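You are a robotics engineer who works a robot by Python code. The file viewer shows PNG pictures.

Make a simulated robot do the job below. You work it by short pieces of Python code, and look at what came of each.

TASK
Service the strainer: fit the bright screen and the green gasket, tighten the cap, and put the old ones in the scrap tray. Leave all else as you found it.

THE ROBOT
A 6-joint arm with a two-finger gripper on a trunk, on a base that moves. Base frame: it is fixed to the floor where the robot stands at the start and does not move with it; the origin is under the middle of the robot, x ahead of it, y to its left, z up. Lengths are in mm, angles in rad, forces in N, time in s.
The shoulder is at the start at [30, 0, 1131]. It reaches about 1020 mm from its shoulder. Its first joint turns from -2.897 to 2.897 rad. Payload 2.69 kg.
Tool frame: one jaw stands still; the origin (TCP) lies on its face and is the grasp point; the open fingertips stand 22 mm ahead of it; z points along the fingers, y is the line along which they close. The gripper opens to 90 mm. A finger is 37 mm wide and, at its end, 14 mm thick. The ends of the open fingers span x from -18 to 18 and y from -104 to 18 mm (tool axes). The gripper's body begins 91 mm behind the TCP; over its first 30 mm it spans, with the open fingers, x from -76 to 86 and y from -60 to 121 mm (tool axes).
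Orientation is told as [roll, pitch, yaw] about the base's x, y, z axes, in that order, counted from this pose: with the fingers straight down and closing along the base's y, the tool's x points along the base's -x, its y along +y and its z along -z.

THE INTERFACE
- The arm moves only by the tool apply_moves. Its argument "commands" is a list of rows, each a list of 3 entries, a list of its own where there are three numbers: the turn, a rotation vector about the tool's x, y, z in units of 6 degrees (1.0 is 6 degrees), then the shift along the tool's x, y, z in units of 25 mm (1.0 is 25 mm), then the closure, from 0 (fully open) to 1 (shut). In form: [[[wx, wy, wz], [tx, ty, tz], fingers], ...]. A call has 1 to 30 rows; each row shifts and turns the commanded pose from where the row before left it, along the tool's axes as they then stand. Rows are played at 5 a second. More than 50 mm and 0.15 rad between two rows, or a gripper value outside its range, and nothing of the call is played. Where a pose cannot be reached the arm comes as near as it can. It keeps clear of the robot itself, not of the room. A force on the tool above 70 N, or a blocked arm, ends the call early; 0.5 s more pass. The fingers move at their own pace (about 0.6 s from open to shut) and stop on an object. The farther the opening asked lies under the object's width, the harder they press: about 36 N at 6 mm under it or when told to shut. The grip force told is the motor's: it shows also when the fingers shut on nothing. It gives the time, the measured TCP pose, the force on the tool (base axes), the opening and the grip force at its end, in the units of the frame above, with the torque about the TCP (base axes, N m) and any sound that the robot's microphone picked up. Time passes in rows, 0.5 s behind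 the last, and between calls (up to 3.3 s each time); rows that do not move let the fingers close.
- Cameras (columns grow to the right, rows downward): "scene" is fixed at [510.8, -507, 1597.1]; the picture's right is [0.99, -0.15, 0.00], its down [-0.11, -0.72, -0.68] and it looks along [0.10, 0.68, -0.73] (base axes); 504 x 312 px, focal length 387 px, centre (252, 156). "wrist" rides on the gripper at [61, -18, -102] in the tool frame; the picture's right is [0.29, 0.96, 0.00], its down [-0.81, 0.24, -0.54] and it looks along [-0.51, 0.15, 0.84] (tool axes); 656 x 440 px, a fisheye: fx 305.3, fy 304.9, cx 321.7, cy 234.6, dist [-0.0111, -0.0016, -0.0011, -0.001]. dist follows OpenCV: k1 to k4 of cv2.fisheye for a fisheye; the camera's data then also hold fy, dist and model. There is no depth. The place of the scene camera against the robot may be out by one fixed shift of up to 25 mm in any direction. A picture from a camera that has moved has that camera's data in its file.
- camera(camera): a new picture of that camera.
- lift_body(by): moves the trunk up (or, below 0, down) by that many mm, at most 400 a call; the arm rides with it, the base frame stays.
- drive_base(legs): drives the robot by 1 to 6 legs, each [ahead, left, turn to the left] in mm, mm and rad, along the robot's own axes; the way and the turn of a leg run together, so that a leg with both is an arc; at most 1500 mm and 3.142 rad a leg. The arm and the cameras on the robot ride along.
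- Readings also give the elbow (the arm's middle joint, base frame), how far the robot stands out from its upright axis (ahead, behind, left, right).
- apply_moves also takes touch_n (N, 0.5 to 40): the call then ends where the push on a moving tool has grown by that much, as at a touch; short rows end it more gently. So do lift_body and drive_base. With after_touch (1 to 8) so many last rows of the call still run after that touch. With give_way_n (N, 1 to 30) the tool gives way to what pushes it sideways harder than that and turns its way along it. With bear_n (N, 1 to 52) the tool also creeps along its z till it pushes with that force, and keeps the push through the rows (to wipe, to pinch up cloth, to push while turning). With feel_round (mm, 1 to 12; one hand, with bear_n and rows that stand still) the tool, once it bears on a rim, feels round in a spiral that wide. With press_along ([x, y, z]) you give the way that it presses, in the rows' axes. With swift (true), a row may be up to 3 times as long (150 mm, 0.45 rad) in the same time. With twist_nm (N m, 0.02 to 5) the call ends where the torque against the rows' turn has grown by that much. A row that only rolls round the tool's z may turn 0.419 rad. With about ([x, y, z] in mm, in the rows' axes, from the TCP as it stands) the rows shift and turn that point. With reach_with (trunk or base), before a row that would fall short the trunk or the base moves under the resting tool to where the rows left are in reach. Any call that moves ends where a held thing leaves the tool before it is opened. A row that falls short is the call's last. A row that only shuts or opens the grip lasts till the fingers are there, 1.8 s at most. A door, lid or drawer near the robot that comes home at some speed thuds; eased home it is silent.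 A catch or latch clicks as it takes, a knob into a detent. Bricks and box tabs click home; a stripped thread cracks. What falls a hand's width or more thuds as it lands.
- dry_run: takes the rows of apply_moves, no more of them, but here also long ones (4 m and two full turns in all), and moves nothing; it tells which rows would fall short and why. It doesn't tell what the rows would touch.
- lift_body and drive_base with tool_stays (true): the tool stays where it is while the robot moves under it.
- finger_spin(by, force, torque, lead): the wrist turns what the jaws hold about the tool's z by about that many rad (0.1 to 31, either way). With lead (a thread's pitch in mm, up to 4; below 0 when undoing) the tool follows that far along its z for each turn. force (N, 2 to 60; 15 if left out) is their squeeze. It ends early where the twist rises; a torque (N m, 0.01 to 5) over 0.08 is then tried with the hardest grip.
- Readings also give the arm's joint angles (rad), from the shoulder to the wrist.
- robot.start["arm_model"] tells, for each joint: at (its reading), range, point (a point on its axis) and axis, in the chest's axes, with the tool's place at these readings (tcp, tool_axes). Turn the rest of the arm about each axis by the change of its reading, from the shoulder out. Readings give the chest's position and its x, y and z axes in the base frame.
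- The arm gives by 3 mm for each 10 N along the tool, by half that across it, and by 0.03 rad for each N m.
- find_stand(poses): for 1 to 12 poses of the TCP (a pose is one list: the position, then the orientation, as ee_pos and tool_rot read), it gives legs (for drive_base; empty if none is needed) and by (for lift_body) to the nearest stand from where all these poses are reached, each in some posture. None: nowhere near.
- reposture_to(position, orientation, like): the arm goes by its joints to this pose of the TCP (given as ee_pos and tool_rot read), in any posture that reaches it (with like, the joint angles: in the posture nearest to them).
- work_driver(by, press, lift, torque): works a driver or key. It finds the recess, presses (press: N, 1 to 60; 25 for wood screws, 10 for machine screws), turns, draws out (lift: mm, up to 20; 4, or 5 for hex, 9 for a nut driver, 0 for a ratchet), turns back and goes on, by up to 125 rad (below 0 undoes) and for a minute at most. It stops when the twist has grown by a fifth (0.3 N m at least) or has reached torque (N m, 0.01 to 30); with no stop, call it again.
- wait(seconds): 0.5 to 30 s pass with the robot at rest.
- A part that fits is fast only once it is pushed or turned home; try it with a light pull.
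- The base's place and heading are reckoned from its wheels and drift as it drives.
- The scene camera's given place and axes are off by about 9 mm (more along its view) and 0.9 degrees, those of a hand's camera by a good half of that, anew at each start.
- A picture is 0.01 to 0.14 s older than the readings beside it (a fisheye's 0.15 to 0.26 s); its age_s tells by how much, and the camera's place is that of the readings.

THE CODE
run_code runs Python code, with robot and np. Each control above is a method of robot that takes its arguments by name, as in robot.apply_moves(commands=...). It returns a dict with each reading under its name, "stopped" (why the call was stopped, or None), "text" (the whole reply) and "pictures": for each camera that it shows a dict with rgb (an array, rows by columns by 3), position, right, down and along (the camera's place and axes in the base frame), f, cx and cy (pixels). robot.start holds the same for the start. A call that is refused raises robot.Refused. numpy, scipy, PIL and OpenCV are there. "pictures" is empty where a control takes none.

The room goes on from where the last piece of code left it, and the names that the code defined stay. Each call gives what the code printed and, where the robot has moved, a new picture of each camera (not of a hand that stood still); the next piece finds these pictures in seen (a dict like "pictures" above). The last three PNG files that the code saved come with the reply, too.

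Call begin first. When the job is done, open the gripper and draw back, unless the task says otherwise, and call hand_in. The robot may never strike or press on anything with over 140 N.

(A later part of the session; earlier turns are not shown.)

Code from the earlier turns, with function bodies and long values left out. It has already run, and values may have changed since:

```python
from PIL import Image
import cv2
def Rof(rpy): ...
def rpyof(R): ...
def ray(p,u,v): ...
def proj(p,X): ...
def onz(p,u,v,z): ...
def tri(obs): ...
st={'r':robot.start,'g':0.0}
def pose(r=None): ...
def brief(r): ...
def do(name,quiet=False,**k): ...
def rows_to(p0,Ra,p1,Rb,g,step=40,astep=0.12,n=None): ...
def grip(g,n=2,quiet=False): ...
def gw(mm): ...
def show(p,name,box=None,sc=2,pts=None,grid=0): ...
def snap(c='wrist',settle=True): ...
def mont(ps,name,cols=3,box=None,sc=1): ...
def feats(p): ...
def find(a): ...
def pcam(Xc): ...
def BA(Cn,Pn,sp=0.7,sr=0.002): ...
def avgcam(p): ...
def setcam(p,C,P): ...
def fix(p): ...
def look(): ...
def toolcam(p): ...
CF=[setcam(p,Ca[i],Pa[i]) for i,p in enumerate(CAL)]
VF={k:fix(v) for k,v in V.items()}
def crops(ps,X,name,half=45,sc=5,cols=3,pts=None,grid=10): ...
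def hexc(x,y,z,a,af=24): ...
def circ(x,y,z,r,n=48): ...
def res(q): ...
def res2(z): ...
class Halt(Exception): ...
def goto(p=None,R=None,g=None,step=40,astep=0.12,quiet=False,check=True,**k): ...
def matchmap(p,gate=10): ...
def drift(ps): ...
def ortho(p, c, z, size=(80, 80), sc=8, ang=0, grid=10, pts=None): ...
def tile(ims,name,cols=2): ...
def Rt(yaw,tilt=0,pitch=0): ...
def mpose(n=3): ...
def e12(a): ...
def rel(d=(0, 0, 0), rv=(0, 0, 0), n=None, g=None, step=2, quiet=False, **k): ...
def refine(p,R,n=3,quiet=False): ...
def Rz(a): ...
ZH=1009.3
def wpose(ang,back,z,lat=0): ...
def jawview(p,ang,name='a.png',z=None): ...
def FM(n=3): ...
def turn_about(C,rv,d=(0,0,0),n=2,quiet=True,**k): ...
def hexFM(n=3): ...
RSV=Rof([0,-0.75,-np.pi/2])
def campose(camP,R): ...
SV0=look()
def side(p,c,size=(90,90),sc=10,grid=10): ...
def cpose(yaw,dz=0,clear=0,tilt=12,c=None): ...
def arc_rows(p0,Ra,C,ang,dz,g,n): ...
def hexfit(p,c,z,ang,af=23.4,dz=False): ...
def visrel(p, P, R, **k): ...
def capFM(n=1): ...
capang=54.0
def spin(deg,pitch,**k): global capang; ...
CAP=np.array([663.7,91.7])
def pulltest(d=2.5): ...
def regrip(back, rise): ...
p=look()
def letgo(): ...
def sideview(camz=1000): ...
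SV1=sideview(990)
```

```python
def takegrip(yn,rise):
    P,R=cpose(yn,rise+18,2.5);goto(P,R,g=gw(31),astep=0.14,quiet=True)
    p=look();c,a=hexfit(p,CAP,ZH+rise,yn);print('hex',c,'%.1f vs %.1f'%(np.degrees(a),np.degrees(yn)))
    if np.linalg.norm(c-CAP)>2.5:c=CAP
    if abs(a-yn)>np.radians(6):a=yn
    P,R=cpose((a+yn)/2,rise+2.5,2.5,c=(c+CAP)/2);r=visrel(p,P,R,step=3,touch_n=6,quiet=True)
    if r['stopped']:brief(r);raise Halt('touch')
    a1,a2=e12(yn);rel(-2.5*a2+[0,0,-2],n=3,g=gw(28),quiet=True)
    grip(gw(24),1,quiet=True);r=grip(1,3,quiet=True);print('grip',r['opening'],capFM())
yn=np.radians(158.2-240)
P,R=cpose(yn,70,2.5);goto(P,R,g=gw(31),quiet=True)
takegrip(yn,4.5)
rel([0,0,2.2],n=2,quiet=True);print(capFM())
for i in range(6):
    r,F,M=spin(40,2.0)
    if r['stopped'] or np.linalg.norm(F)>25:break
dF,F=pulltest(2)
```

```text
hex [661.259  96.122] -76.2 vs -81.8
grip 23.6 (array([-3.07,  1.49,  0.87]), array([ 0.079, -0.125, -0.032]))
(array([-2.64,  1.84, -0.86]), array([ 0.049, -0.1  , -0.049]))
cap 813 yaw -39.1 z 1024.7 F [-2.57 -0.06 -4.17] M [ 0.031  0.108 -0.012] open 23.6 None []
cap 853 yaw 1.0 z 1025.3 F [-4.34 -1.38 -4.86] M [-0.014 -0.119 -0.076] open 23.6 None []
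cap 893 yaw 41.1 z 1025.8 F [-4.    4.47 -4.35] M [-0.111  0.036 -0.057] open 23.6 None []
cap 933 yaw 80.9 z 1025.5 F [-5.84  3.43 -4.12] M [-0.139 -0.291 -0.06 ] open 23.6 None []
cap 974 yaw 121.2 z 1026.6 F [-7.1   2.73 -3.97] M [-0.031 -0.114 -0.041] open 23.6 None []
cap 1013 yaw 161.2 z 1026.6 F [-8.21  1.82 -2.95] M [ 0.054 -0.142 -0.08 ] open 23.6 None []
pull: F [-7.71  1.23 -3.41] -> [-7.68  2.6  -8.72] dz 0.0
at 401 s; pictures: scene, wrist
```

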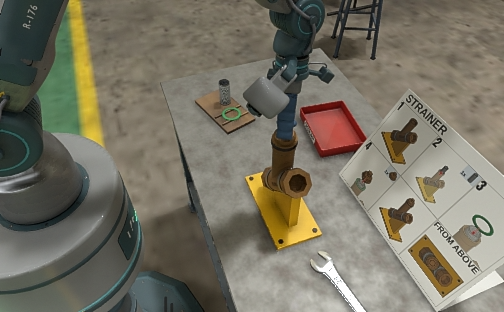

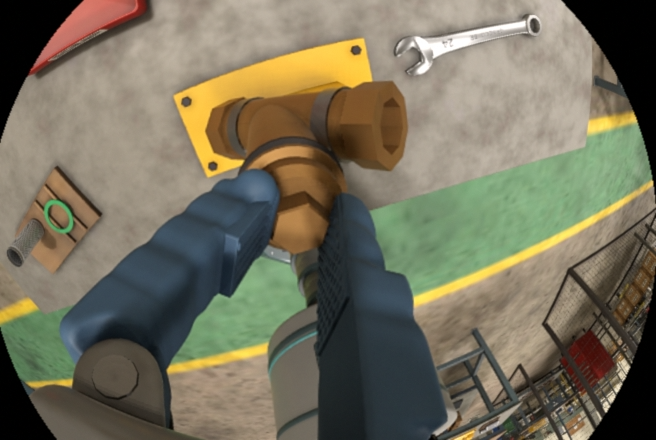

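```python
capang+=2.8
CAP=np.array([663.2,91.9]);C3=np.r_[CAP,1003]
def regrip2(back,rise):
    yaw=st['r']['tool_rot'][2];a1,a2=e12(yaw)
    rel([0,0,1.0],n=3,g=gw(31),quiet=True)
    rel(2.5*a2+[0,0,1],n=2,quiet=True)
    rel([0,0,17],n=3,quiet=True)
    yn=yaw+np.radians(back)
    for part in (0.5,1):
        P,R=cpose(yaw+np.radians(back)*part,rise+18,2.5);goto(P,R,astep=0.14,quiet=True)
    p=look()
    P,R=cpose(yn,rise+2.5,2.5);r=visrel(p,P,R,step=3,touch_n=6,quiet=True)
    if r['stopped']:brief(r);raise Halt('touch')
    a1,a2=e12(yn);rel(-2.5*a2+[0,0,-2],n=3,g=gw(28),quiet=True)
    grip(gw(24),1,quiet=True);r=grip(1,3,quiet=True);print('grip',r['opening'],capFM())
free=False
for k in range(2):
    rel([0,0,-3],n=2,quiet=True)
    regrip2(-240,capang/180)
    rel([0,0,2.8],n=2,quiet=True);print(capFM())
    for i in range(6):
        r,F,M=spin(40,2.0)
        if r['stopped'] or np.linalg.norm(F)>25:raise Halt('spin')
    dF,F=pulltest(2)
    if dF>-2: print('free?');break
```

```text
grip 23.5 (array([2.35, 0.36, 2.91]), array([ 0.01 , -0.07 , -0.043]))
(array([ 3.54,  0.74, -4.29]), array([ 0.011,  0.01 , -0.024]))
cap 1056 yaw -39.0 z 1027.2 F [-0.23  2.32 -8.34] M [-0.115  0.203  0.075] open 23.5 None []
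cap 1096 yaw 1.0 z 1028.8 F [ 0.13 -0.11 -1.8 ] M [-0.002  0.    -0.021] open 23.5 None []
cap 1137 yaw 41.1 z 1029.2 F [-0.27 -0.89 -2.02] M [-0.017 -0.02  -0.003] open 23.5 None []
cap 1177 yaw 81.1 z 1029.0 F [ 0.66 -0.57 -2.01] M [ 0.055 -0.029 -0.005] open 23.5 None []
cap 1217 yaw 121.1 z 1029.7 F [ 0.37  0.31 -2.28] M [-0.012 -0.001 -0.03 ] open 23.5 None []
cap 1257 yaw 161.3 z 1030.2 F [-0.19  0.1  -0.91] M [0.005 0.03  0.018] open 23.0 None []
pull: F [-0.41  0.23 -0.78] -> [-0.05  0.29 -1.99] dz 2.3999999999998636
free?
at 433 s; pictures: scene, wrist
```

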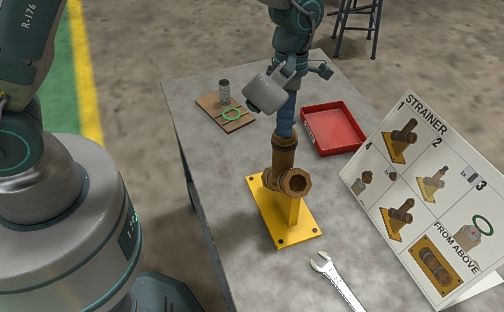

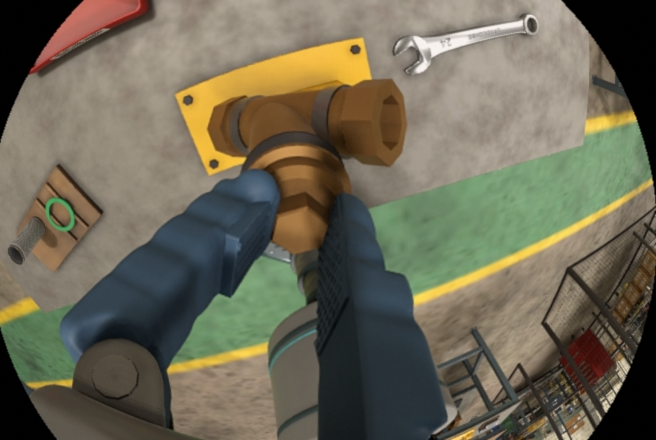

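```python
Cg=look()
r=rel([0,0,14],step=2,touch_n=5)
show(snap('scene'),'a.png',(250,90,320,170),12)
if not r['stopped']:
    r=rel([0,0,30],step=4,touch_n=5)
print(FM(1))
Ch=look()
show(snap('scene',False),'b.png',(250,80,320,170),12)
show(Ch,'c.png',(220,90,380,270),6)
```

```text
t 435.6 pos [659.6, 84.7, 1046.3] rot [0.205, -0.003, 2.815] F [-0.3, -0.3, -2.0] M [0.0, -0.03, -0.02] open 23.0 ff 33.9 stop None
    joints allow a turn about the tool's z of: [5.411, -0.524]
t 438.3 pos [659.7, 85.3, 1077.3] rot [0.205, -0.003, 2.815] F [0.5, -0.4, -2.3] M [-0.01, 0.01, 0.02] open 23.0 ff 33.9 stop None
    joints allow a turn about the tool's z of: [5.411, -0.524]
(array([ 0.03, -0.19, -1.68]), array([-0.04,  0.  ,  0.03]))
at 439 s; pictures: scene, wrist, a.png, b.png, c.png
```

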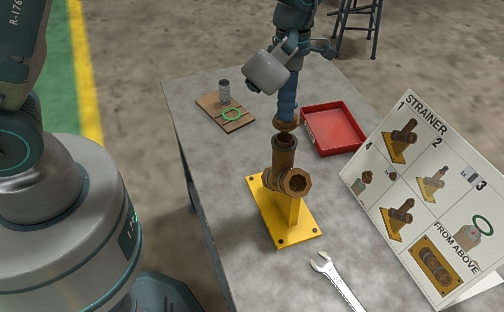

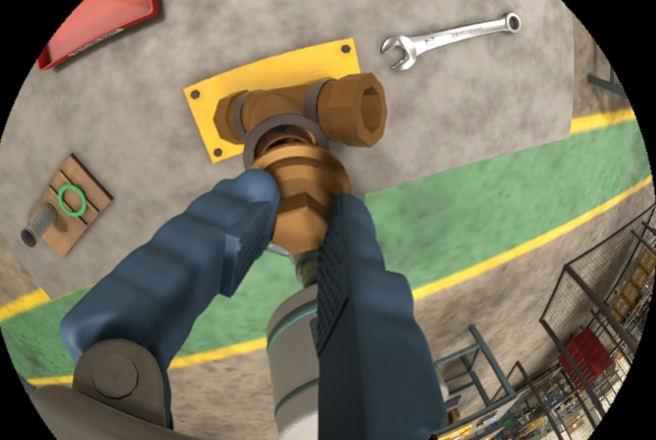

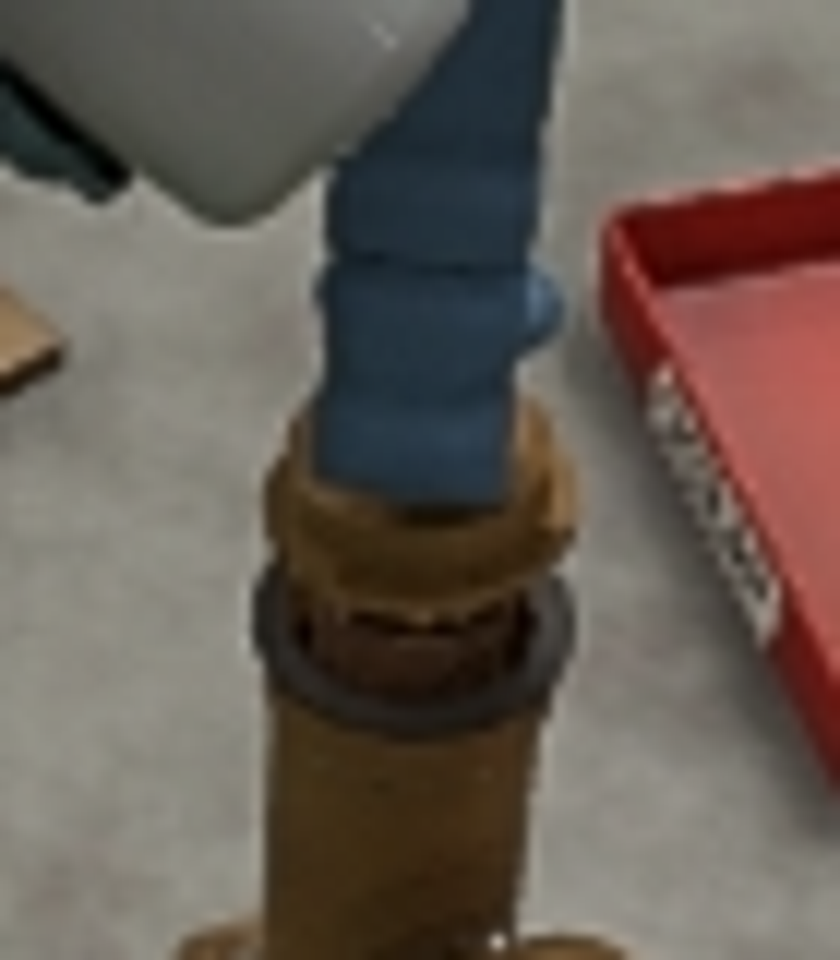

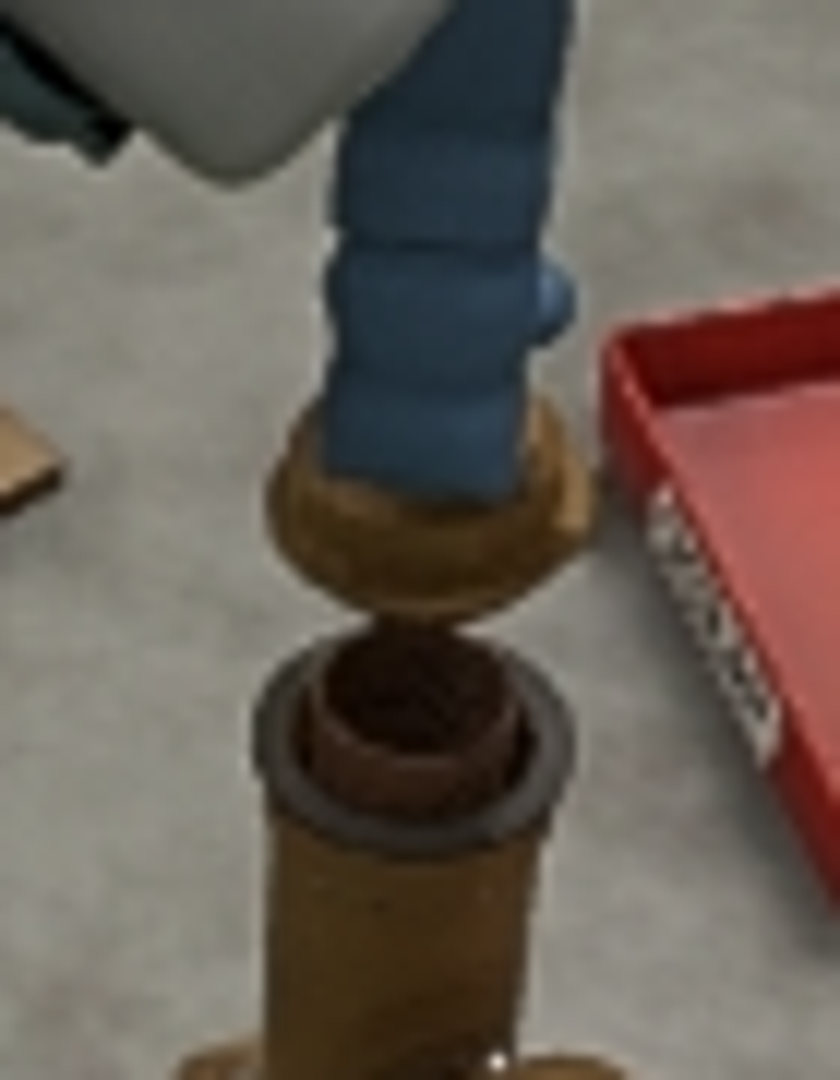

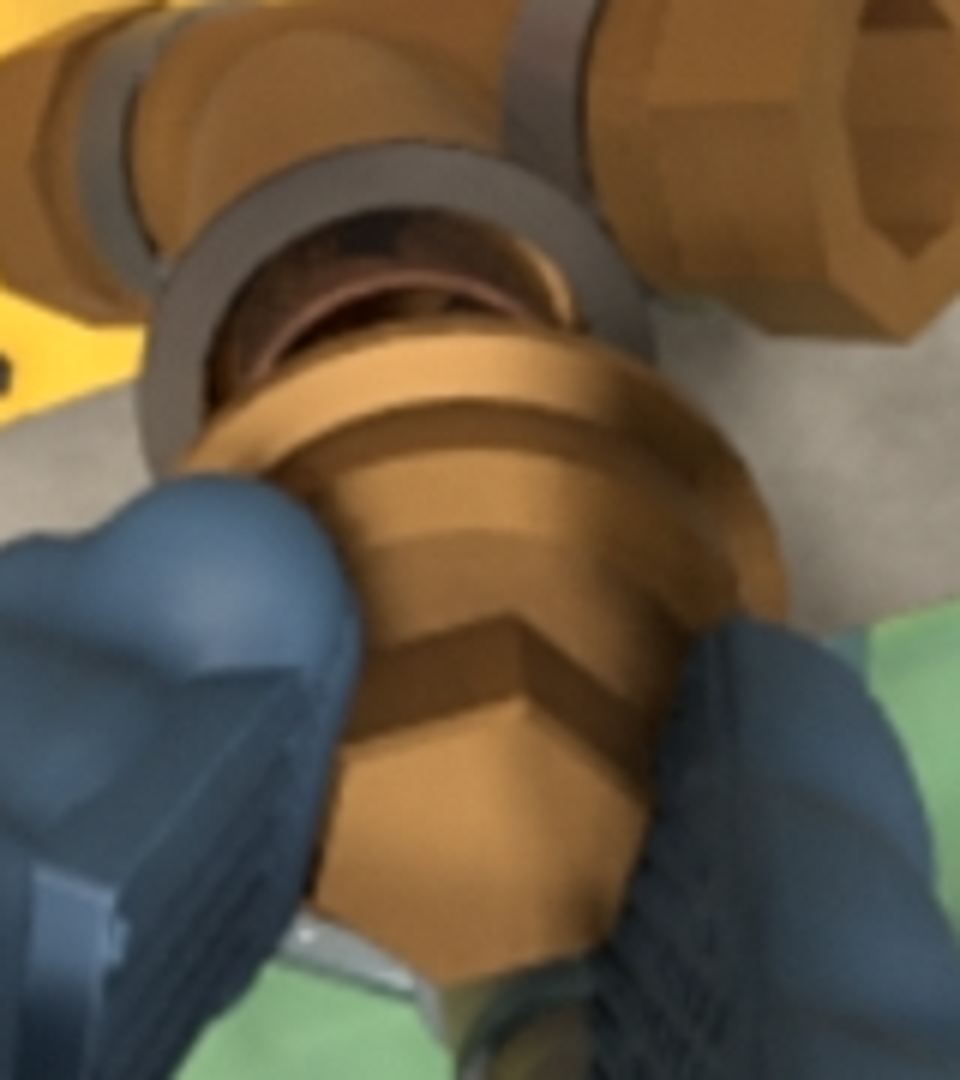

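```python
def capmodel():
    # origin at hex top centre, z up, x along a corner
    H=hexc(0,0,0,0,23.4);s_=np.linspace(0,1,5)[:-1,None]
    E=np.concatenate([H[i]+(H[(i+1)%6]-H[i])*s_ for i in range(6)])
    return np.vstack([E,E-[0,0,13.3],circ(0,0,-13.3,19.5),circ(0,0,-18.3,24),circ(0,0,-29,24),circ(0,0,-31,28.7)])
def cap_in_tool(tilt,y,z,x=0,pitch=0):
    Rl=Rt(0,tilt,pitch).T
    return np.array([x,y,z]),Rl
ims=[]
for tl in (12,8,4):
    o,Rl=cap_in_tool(tl,-11.6,9.9-11.7*np.sin(np.radians(tl)))
    q=toolcam(Ch);show(q,'a.png',(235,130,365,265),5,proj(q,capmodel()@Rl.T+o));ims.append(Image.open('a.png').copy())
tile(ims,'a.png',3)
goto([680,200,1090],Rt(1.3,12),quiet=True)
goto([685,335,1060],Rt(0,12),quiet=True)
goto([685,335,820],Rt(0,12))
Ch2=look();show(Ch2,'b.png',(220,90,380,270),6)
```

```text
t 447.1 pos [683.6, 332.4, 819.6] rot [0.21, 0.0, -0.003] F [-0.8, -0.7, -1.5] M [0.03, 0.01, -0.03] open 23.0 ff 33.8 stop None
    joints allow a turn about the tool's z of: [2.793, -3.142]
at 448 s; pictures: scene, wrist, a.png, b.png
```

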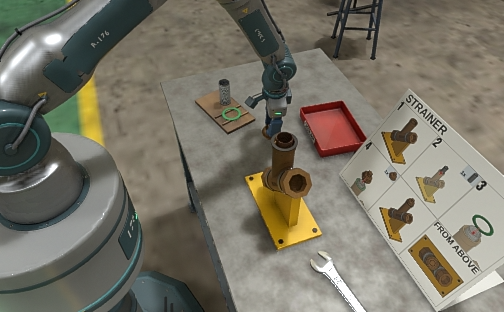

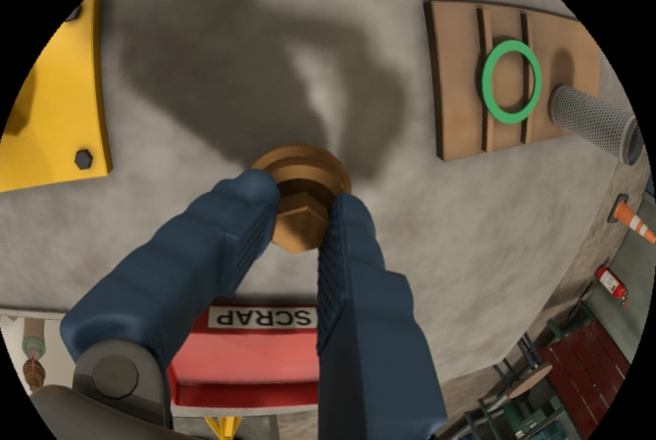

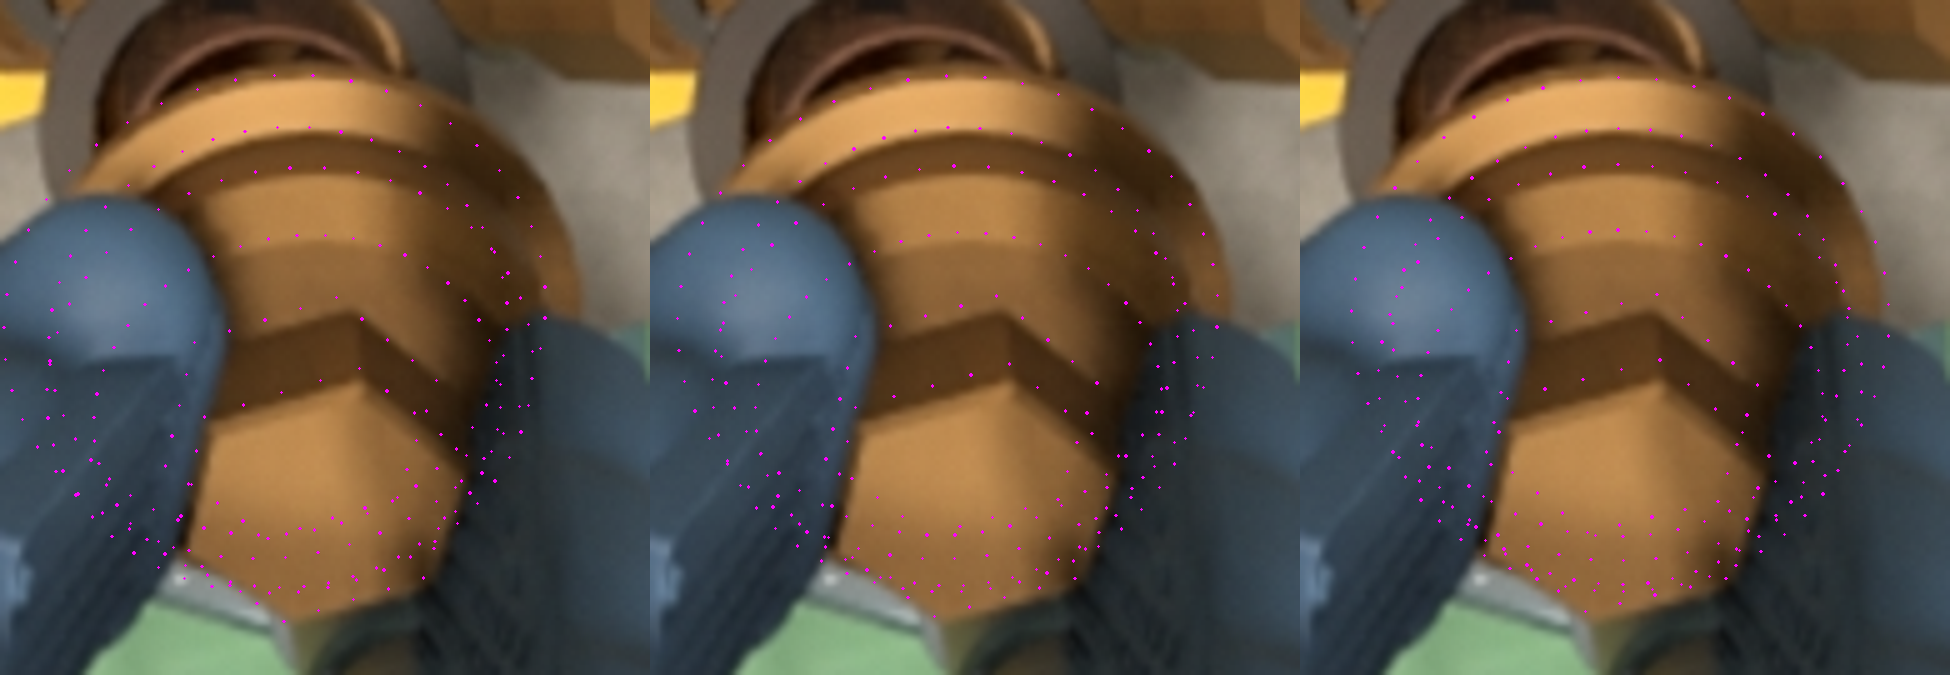

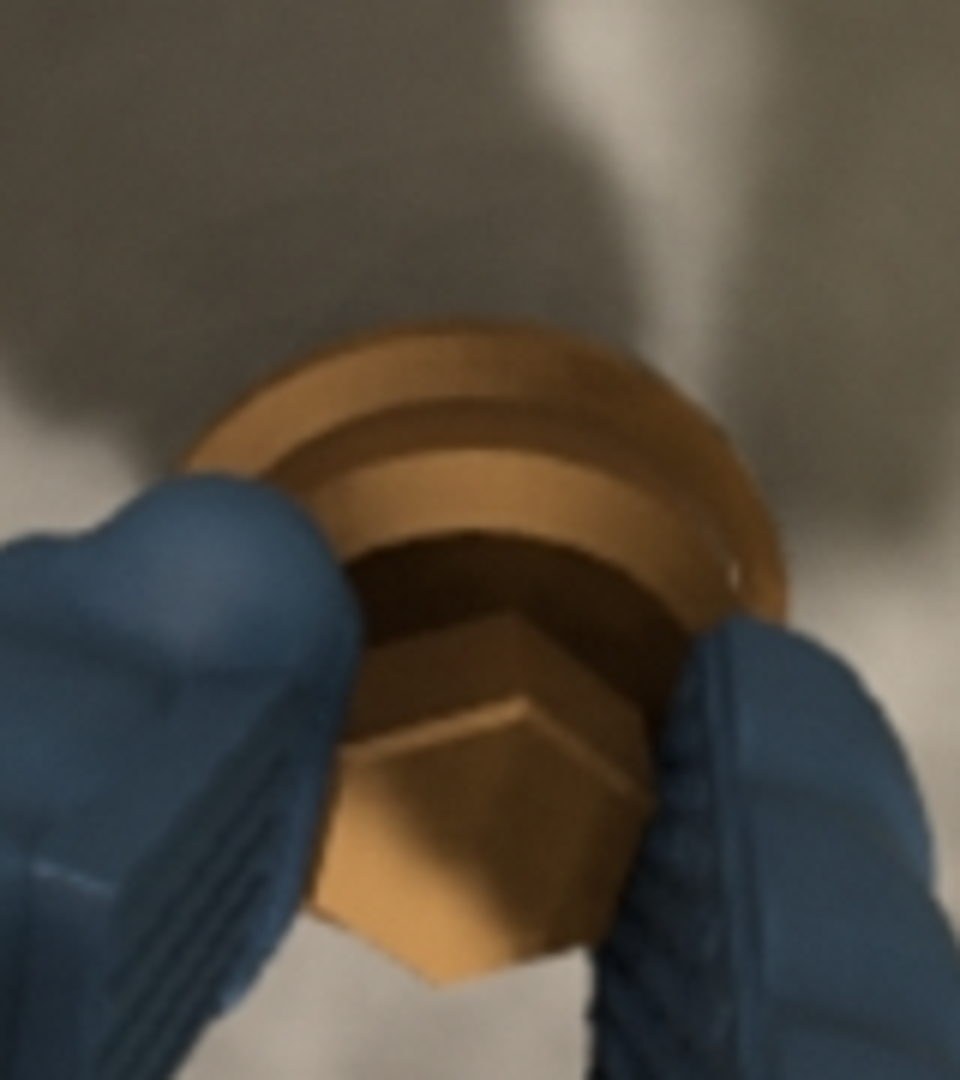

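```python
goto([685,335,812],Rt(0,5),quiet=True)
r=rel([0,0,-30],step=2,touch_n=3.5);print(FM(1))
Pcapdown=pose()
rel([0,0,0],n=3,g=gw(30),quiet=True)
rel([0,2.5,1],n=2,quiet=True)
rel([0,0,30],n=4,quiet=True)
CT=[look()]
goto([685,335,1070],Rt(0),g=0,quiet=True)
NV=[]
for yaw,off in ((0,(10,-45,75)),(-1.4,(10,-45,75))):
    R=Rt(yaw);goto(np.r_[CAP,975]-R@np.array(off),R,quiet=True);NV.append(look())
tile([ortho(p,CAP,z,(90,90),8,0) for z in (976,990) for p in NV],'a.png',2)
SV2=sideview(990)
side(SV2,np.r_[CAP,980]).save('b.png')
show(CT[0],'c.png',(200,80,400,280),4)
```

```text
t 451.1 pos [686.7, 336.2, 793.5] rot [0.088, 0.002, 0.002] F [0.8, 0.7, -1.6] M [0.0, -0.03, 0.01] open 23.0 ff 33.5 stop stopped in row 11: the force on the tool changed by as much as was asked; the commanded pose now lies on the row's line, as far along as the tool got
    joints allow a turn about the tool's z of: [2.618, -3.316] | stopped in row 11: the force on the tool changed by as much as was asked; the commanded pose now lies on the row's line, as far along as the tool got
(array([ 0.22,  0.14, -1.32]), array([ 0.01,  0.02, -0.02]))
at 468 s; pictures: scene, wrist, a.png, b.png, c.png
```

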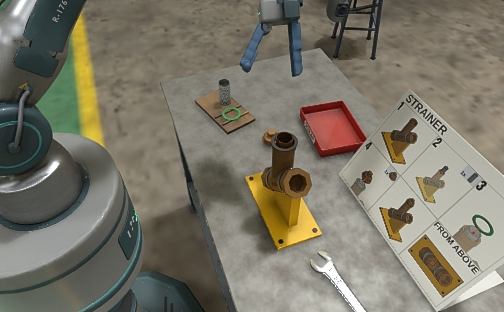

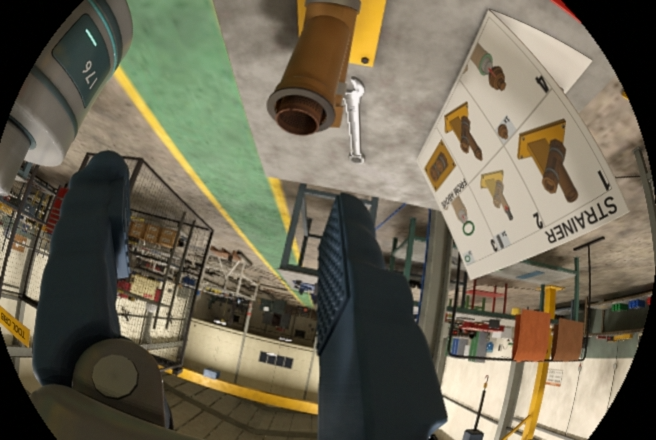

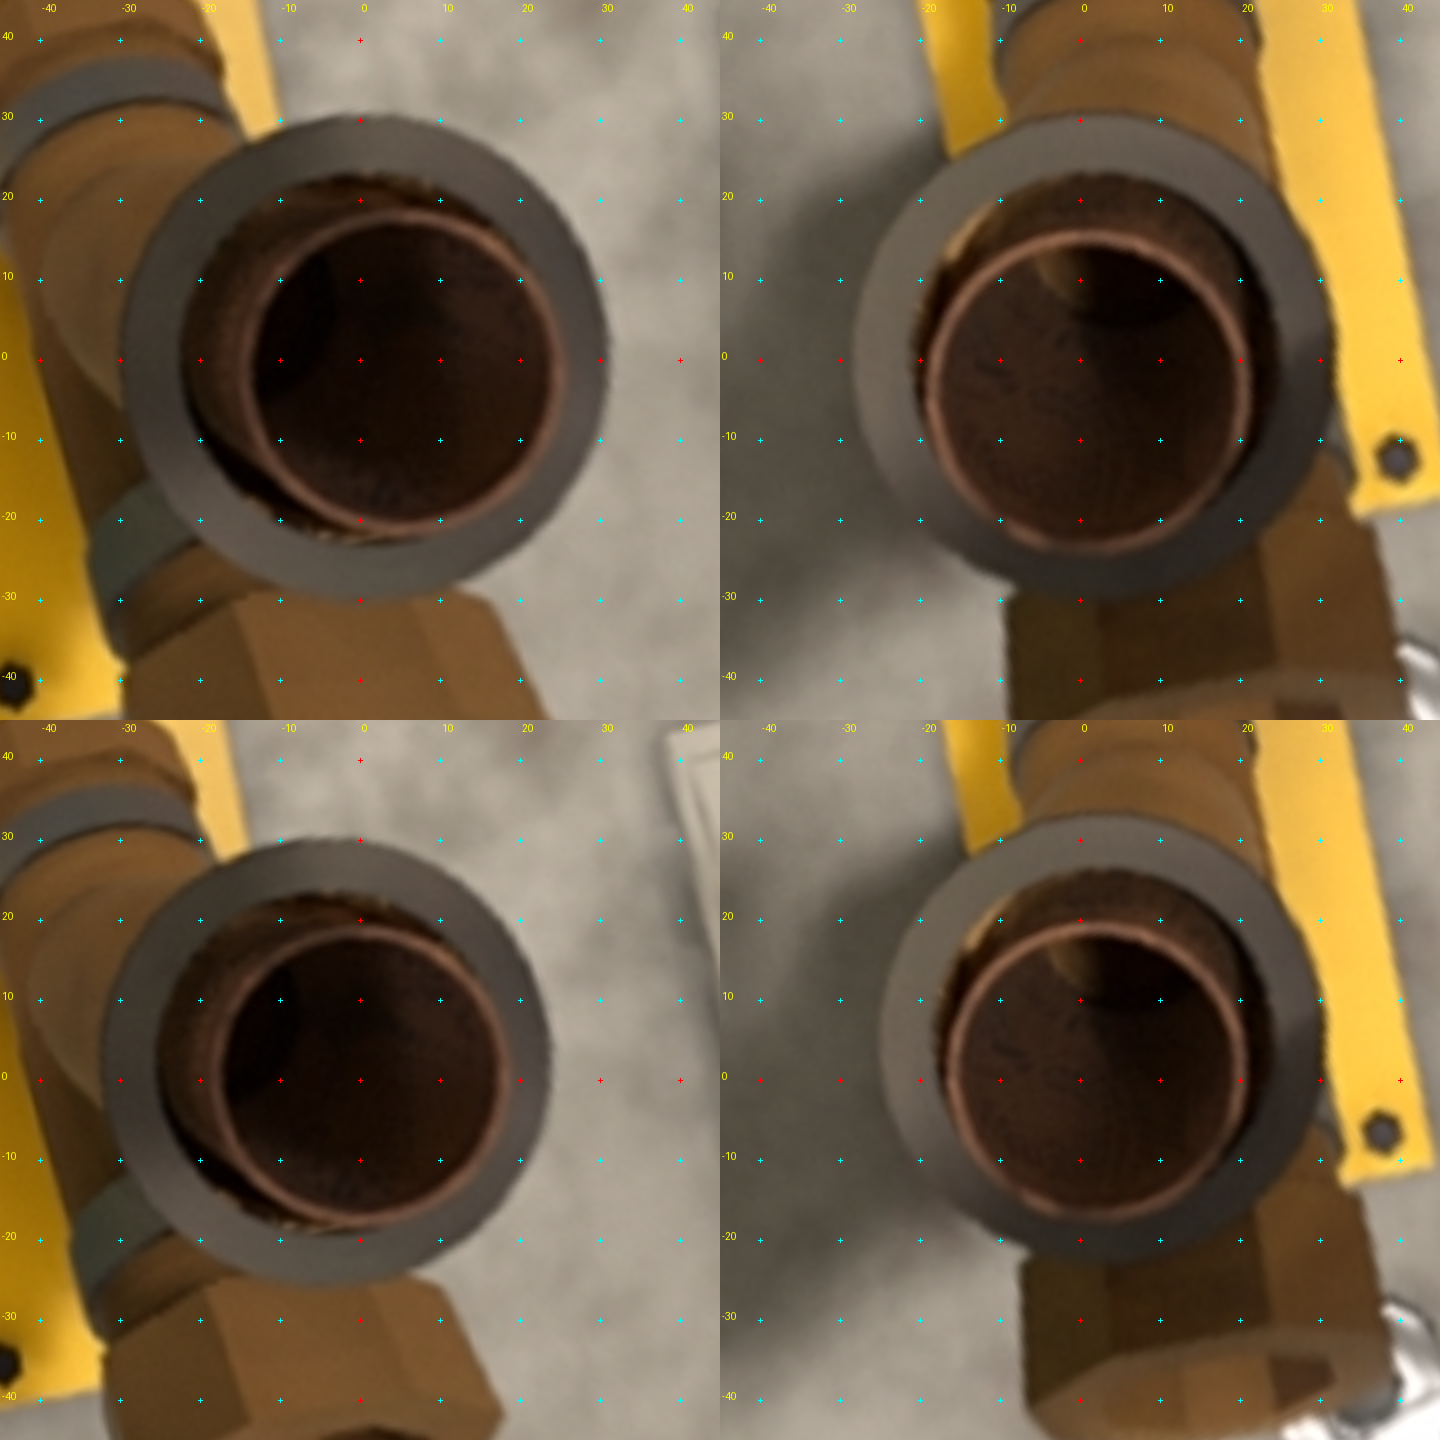

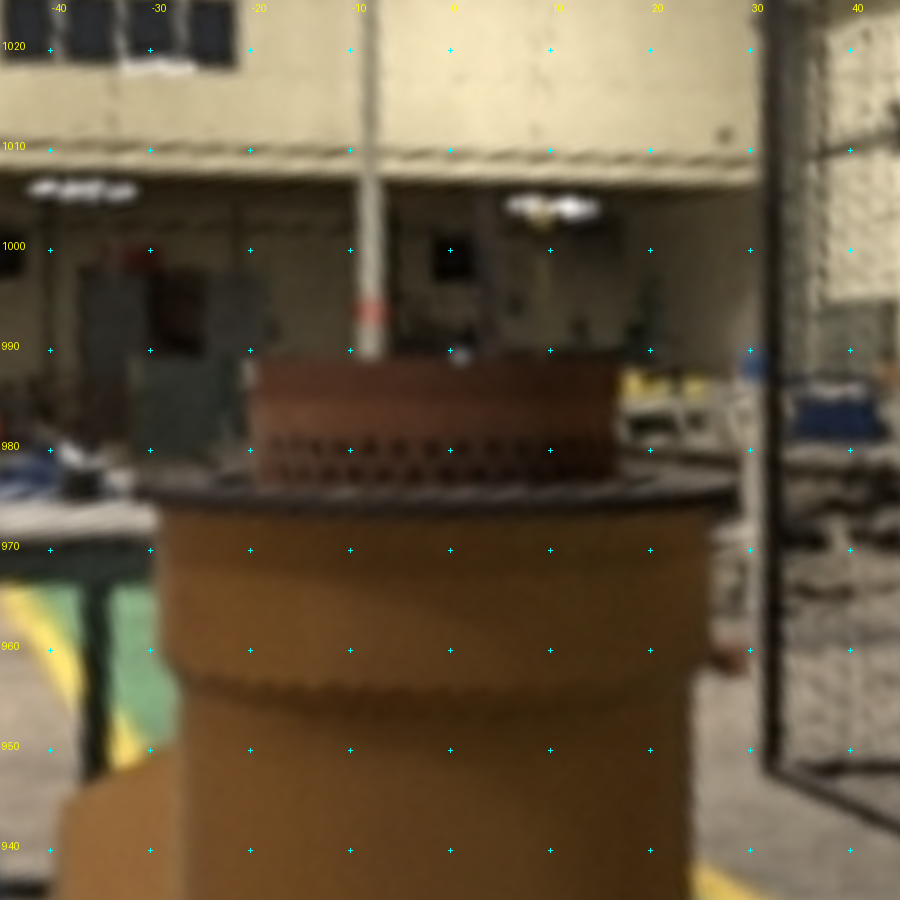

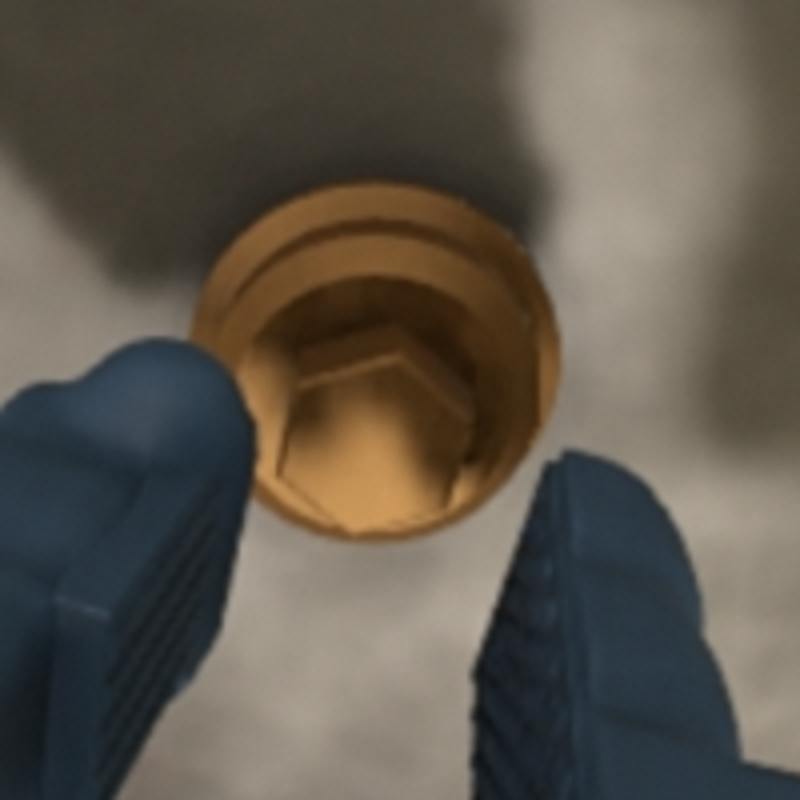

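```python
from scipy.ndimage import map_coordinates
from scipy.optimize import minimize
def circfit(p,c,z,rs,rng=4,arc=None):
    g=cv2.GaussianBlur(p['rgb'].astype(np.float32),(0,0),0.7)
    t=np.arange(72)*2*np.pi/72
    if arc is not None:t=np.linspace(arc[0],arc[1],60)
    N=np.stack([np.cos(t),np.sin(t),0*t],1)
    def score(q):
        tot=0
        for r_ in rs:
            A=np.r_[q,z]+r_*N;a=proj(p,A+0.5*N);b=proj(p,A-0.5*N)
            d=np.stack([map_coordinates(g[...,k],[b[:,1],b[:,0]],order=1)-map_coordinates(g[...,k],[a[:,1],a[:,0]],order=1) for k in range(3)],1)
            tot+=np.sqrt(np.linalg.norm(d,axis=1)+2).sum()
        return -tot
    c0=sorted((score(np.array([c[0]+dx,c[1]+dy])),(c[0]+dx,c[1]+dy)) for dx in np.arange(-rng,rng+.1,1) for dy in np.arange(-rng,rng+.1,1))[0][1]
    return minimize(score,c0,method='Nelder-Mead',options=dict(xatol=0.02,fatol=1e-3,initial_simplex=np.vstack([c0,c0+0.5*np.eye(2)]))).x
ZG=976.0
for p in NV:print(circfit(p,CAP,ZG,[30.2,22.7]),circfit(p,CAP,989,[19]))
NECK=np.array([664.3,92.3])
def ringpose(c,zmid,yaw,rad,clear=0,tilt=0,zt=6.5):
    R=Rt(yaw,tilt);a1,a2=e12(yaw)
    return np.r_[c[:2],zmid]+a2*(rad+clear)-R[:,2]*zt,R
P,R=ringpose(NECK,ZG-1.2+60,0,30.2,3);goto(P,R,g=gw(68),quiet=True)
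P,R=ringpose(NECK,ZG-1.2+22,0,30.2,3);goto(P,R,step=10,quiet=True)
p=look();c=circfit(p,NECK,ZG,[30.2,22.7]);print(c)
P,R=ringpose(c,ZG-1.2,0,30.2,2.5);r=visrel(p,P,R,step=3,touch_n=4)
p=look();c=circfit(p,c,ZG,[30.2,22.7]);print(c,p['pt']-ringpose(c,ZG-1.2,0,30.2,0)[0])
ortho(p,c,ZG,(100,100),8,0,pts=np.vstack([circ(*c,ZG,30.2),circ(*c,ZG,22.7)])).save('a.png')
```

```text
[663.766  92.324] [661.925  93.256]
[665.407  92.334] [665.284  92.622]
[663.42   92.235]
t 475.7 pos [666.0, 126.9, 981.3] rot [-0.002, 0.003, -0.002] F [-0.3, 0.3, 0.4] M [0.02, 0.02, -0.02] open 67.7 ff 0.1 stop None
    joints allow a turn about the tool's z of: [2.618, -3.142]
[663.67  92.16] [ 2.152  4.839 -0.523]
at 476 s; pictures: scene, wrist, a.png
```

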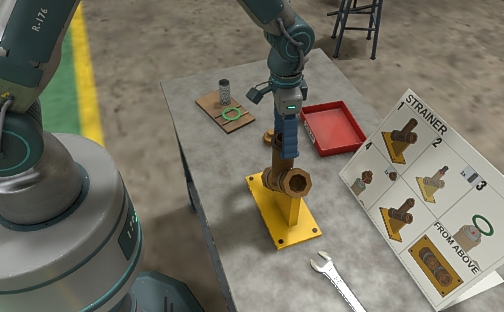

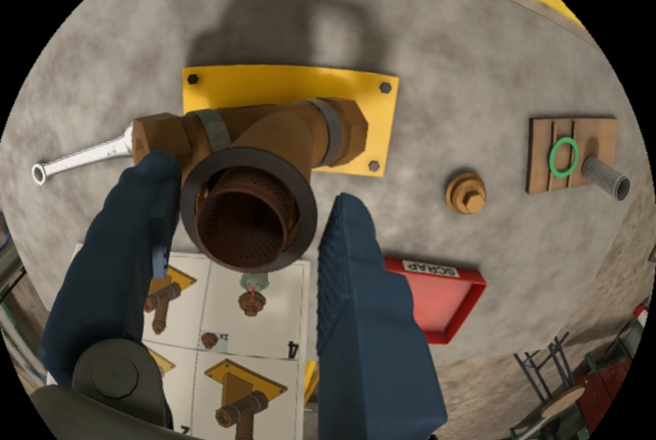

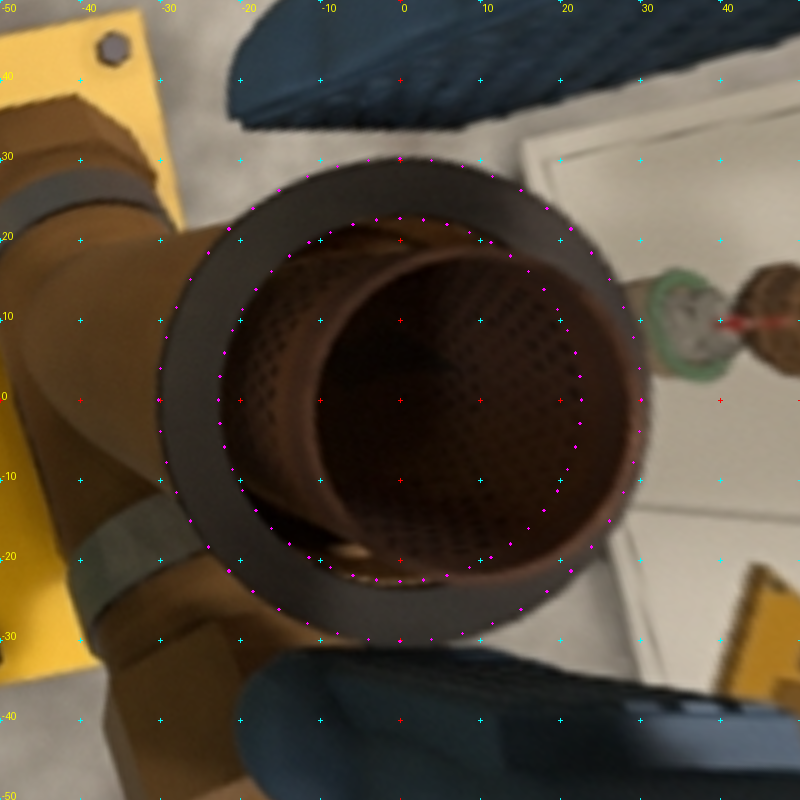

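```python
rel([-2.1,-4.3,0.3],n=3,quiet=True)
p=look();c=circfit(p,c,ZG,[30.2,22.7]);print(c,p['pt']-ringpose(c,ZG-1.2,0,30.2,0)[0])
grip(gw(63),2,quiet=True);grip(gw(57),4)
Og=look()
r=rel([0,0,22],step=2,touch_n=4)
Oh=look();show(Oh,'a.png',(160,110,380,300),5)
show(snap('scene',False),'b.png',(250,90,320,170),12)
```

```text
[662.997  91.913] [-0.425  0.118 -1.067]
t 480.0 pos [661.9, 122.0, 979.8] rot [-0.006, 0.005, -0.002] F [-0.2, -0.2, -0.7] M [0.02, 0.0, -0.01] open 59.1 ff 13.7 stop None
    mean force: [-0.06, 0.02, -0.16] | joints allow a turn about the tool's z of: [2.618, -3.142]
t 483.1 pos [664.1, 122.1, 1004.0] rot [-0.006, 0.005, -0.002] F [0.1, -0.4, -0.3] M [0.0, 0.0, 0.0] open 59.1 ff 13.8 stop None
    joints allow a turn about the tool's z of: [2.618, -3.142]
at 484 s; pictures: scene, wrist, a.png, b.png
```

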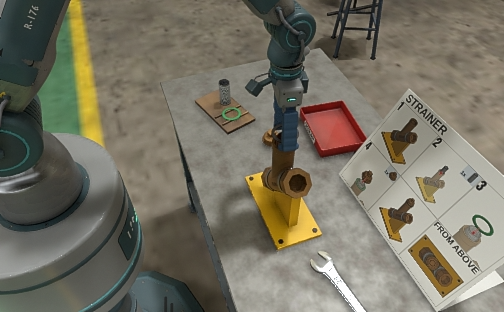

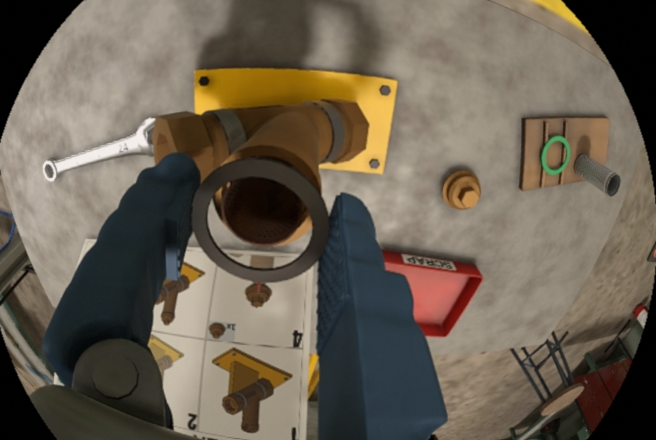

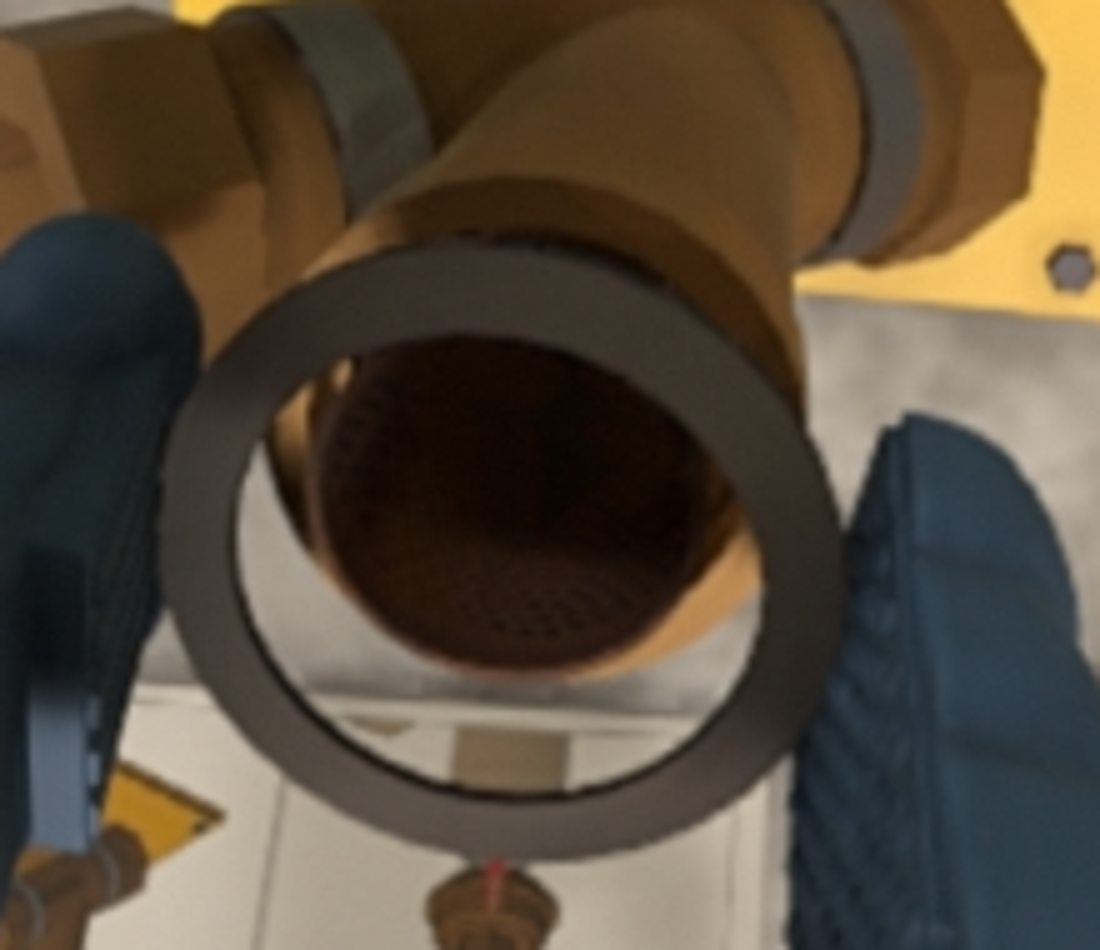

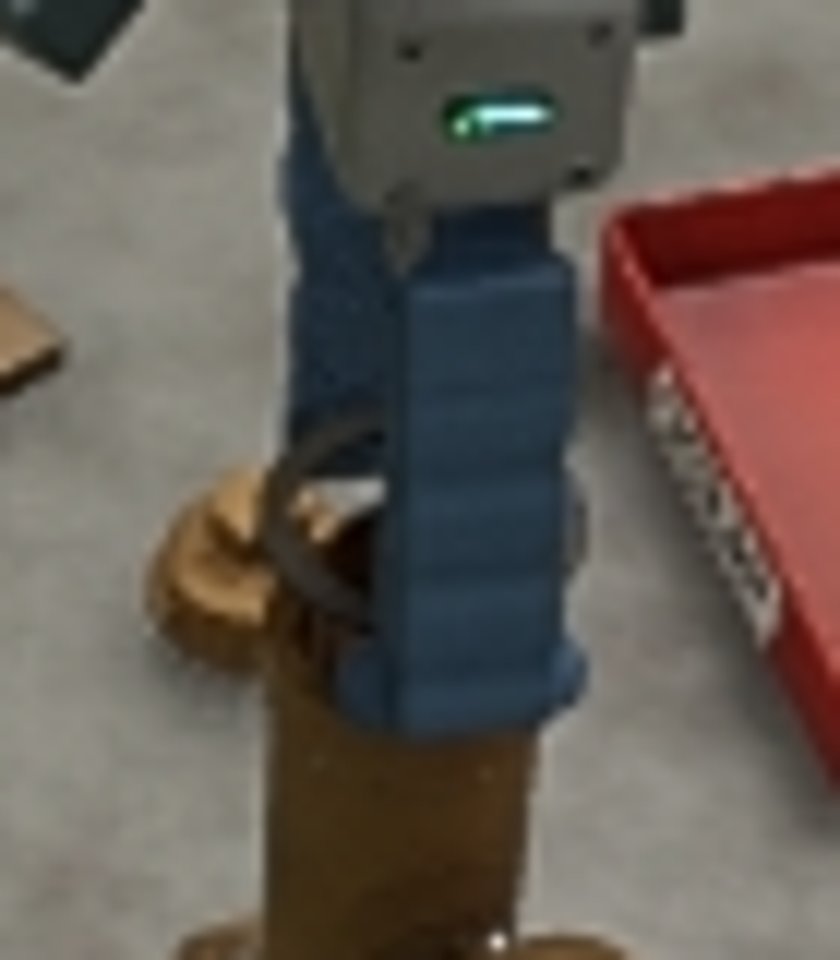

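```python
rel([0,0,45],step=10,quiet=True)
goto([770,320,1040],Rt(0),step=30,quiet=True)
r=goto([820,335,860],Rt(0),step=30);print(r['joint angles'])
p=look()
tile([ortho(q,np.array([860,340.]),z,(260,260),3,0,grid=20) for q,z in ((p,770),(VF['card'],770),(CF[4],770),(CF[4],743))],'a.png',2)
```

```text
t 489.3 pos [818.6, 335.5, 861.5] rot [0.0, -0.004, -0.003] F [-1.0, -0.4, 0.2] M [0.02, -0.01, -0.01] open 59.1 ff 14.0 stop None
    joints allow a turn about the tool's z of: [2.443, -3.491]
[-0.48, 1.225, 0.0, 0.944, -0.002, 0.965, 0.482]
at 490 s; pictures: scene, wrist, a.png
```

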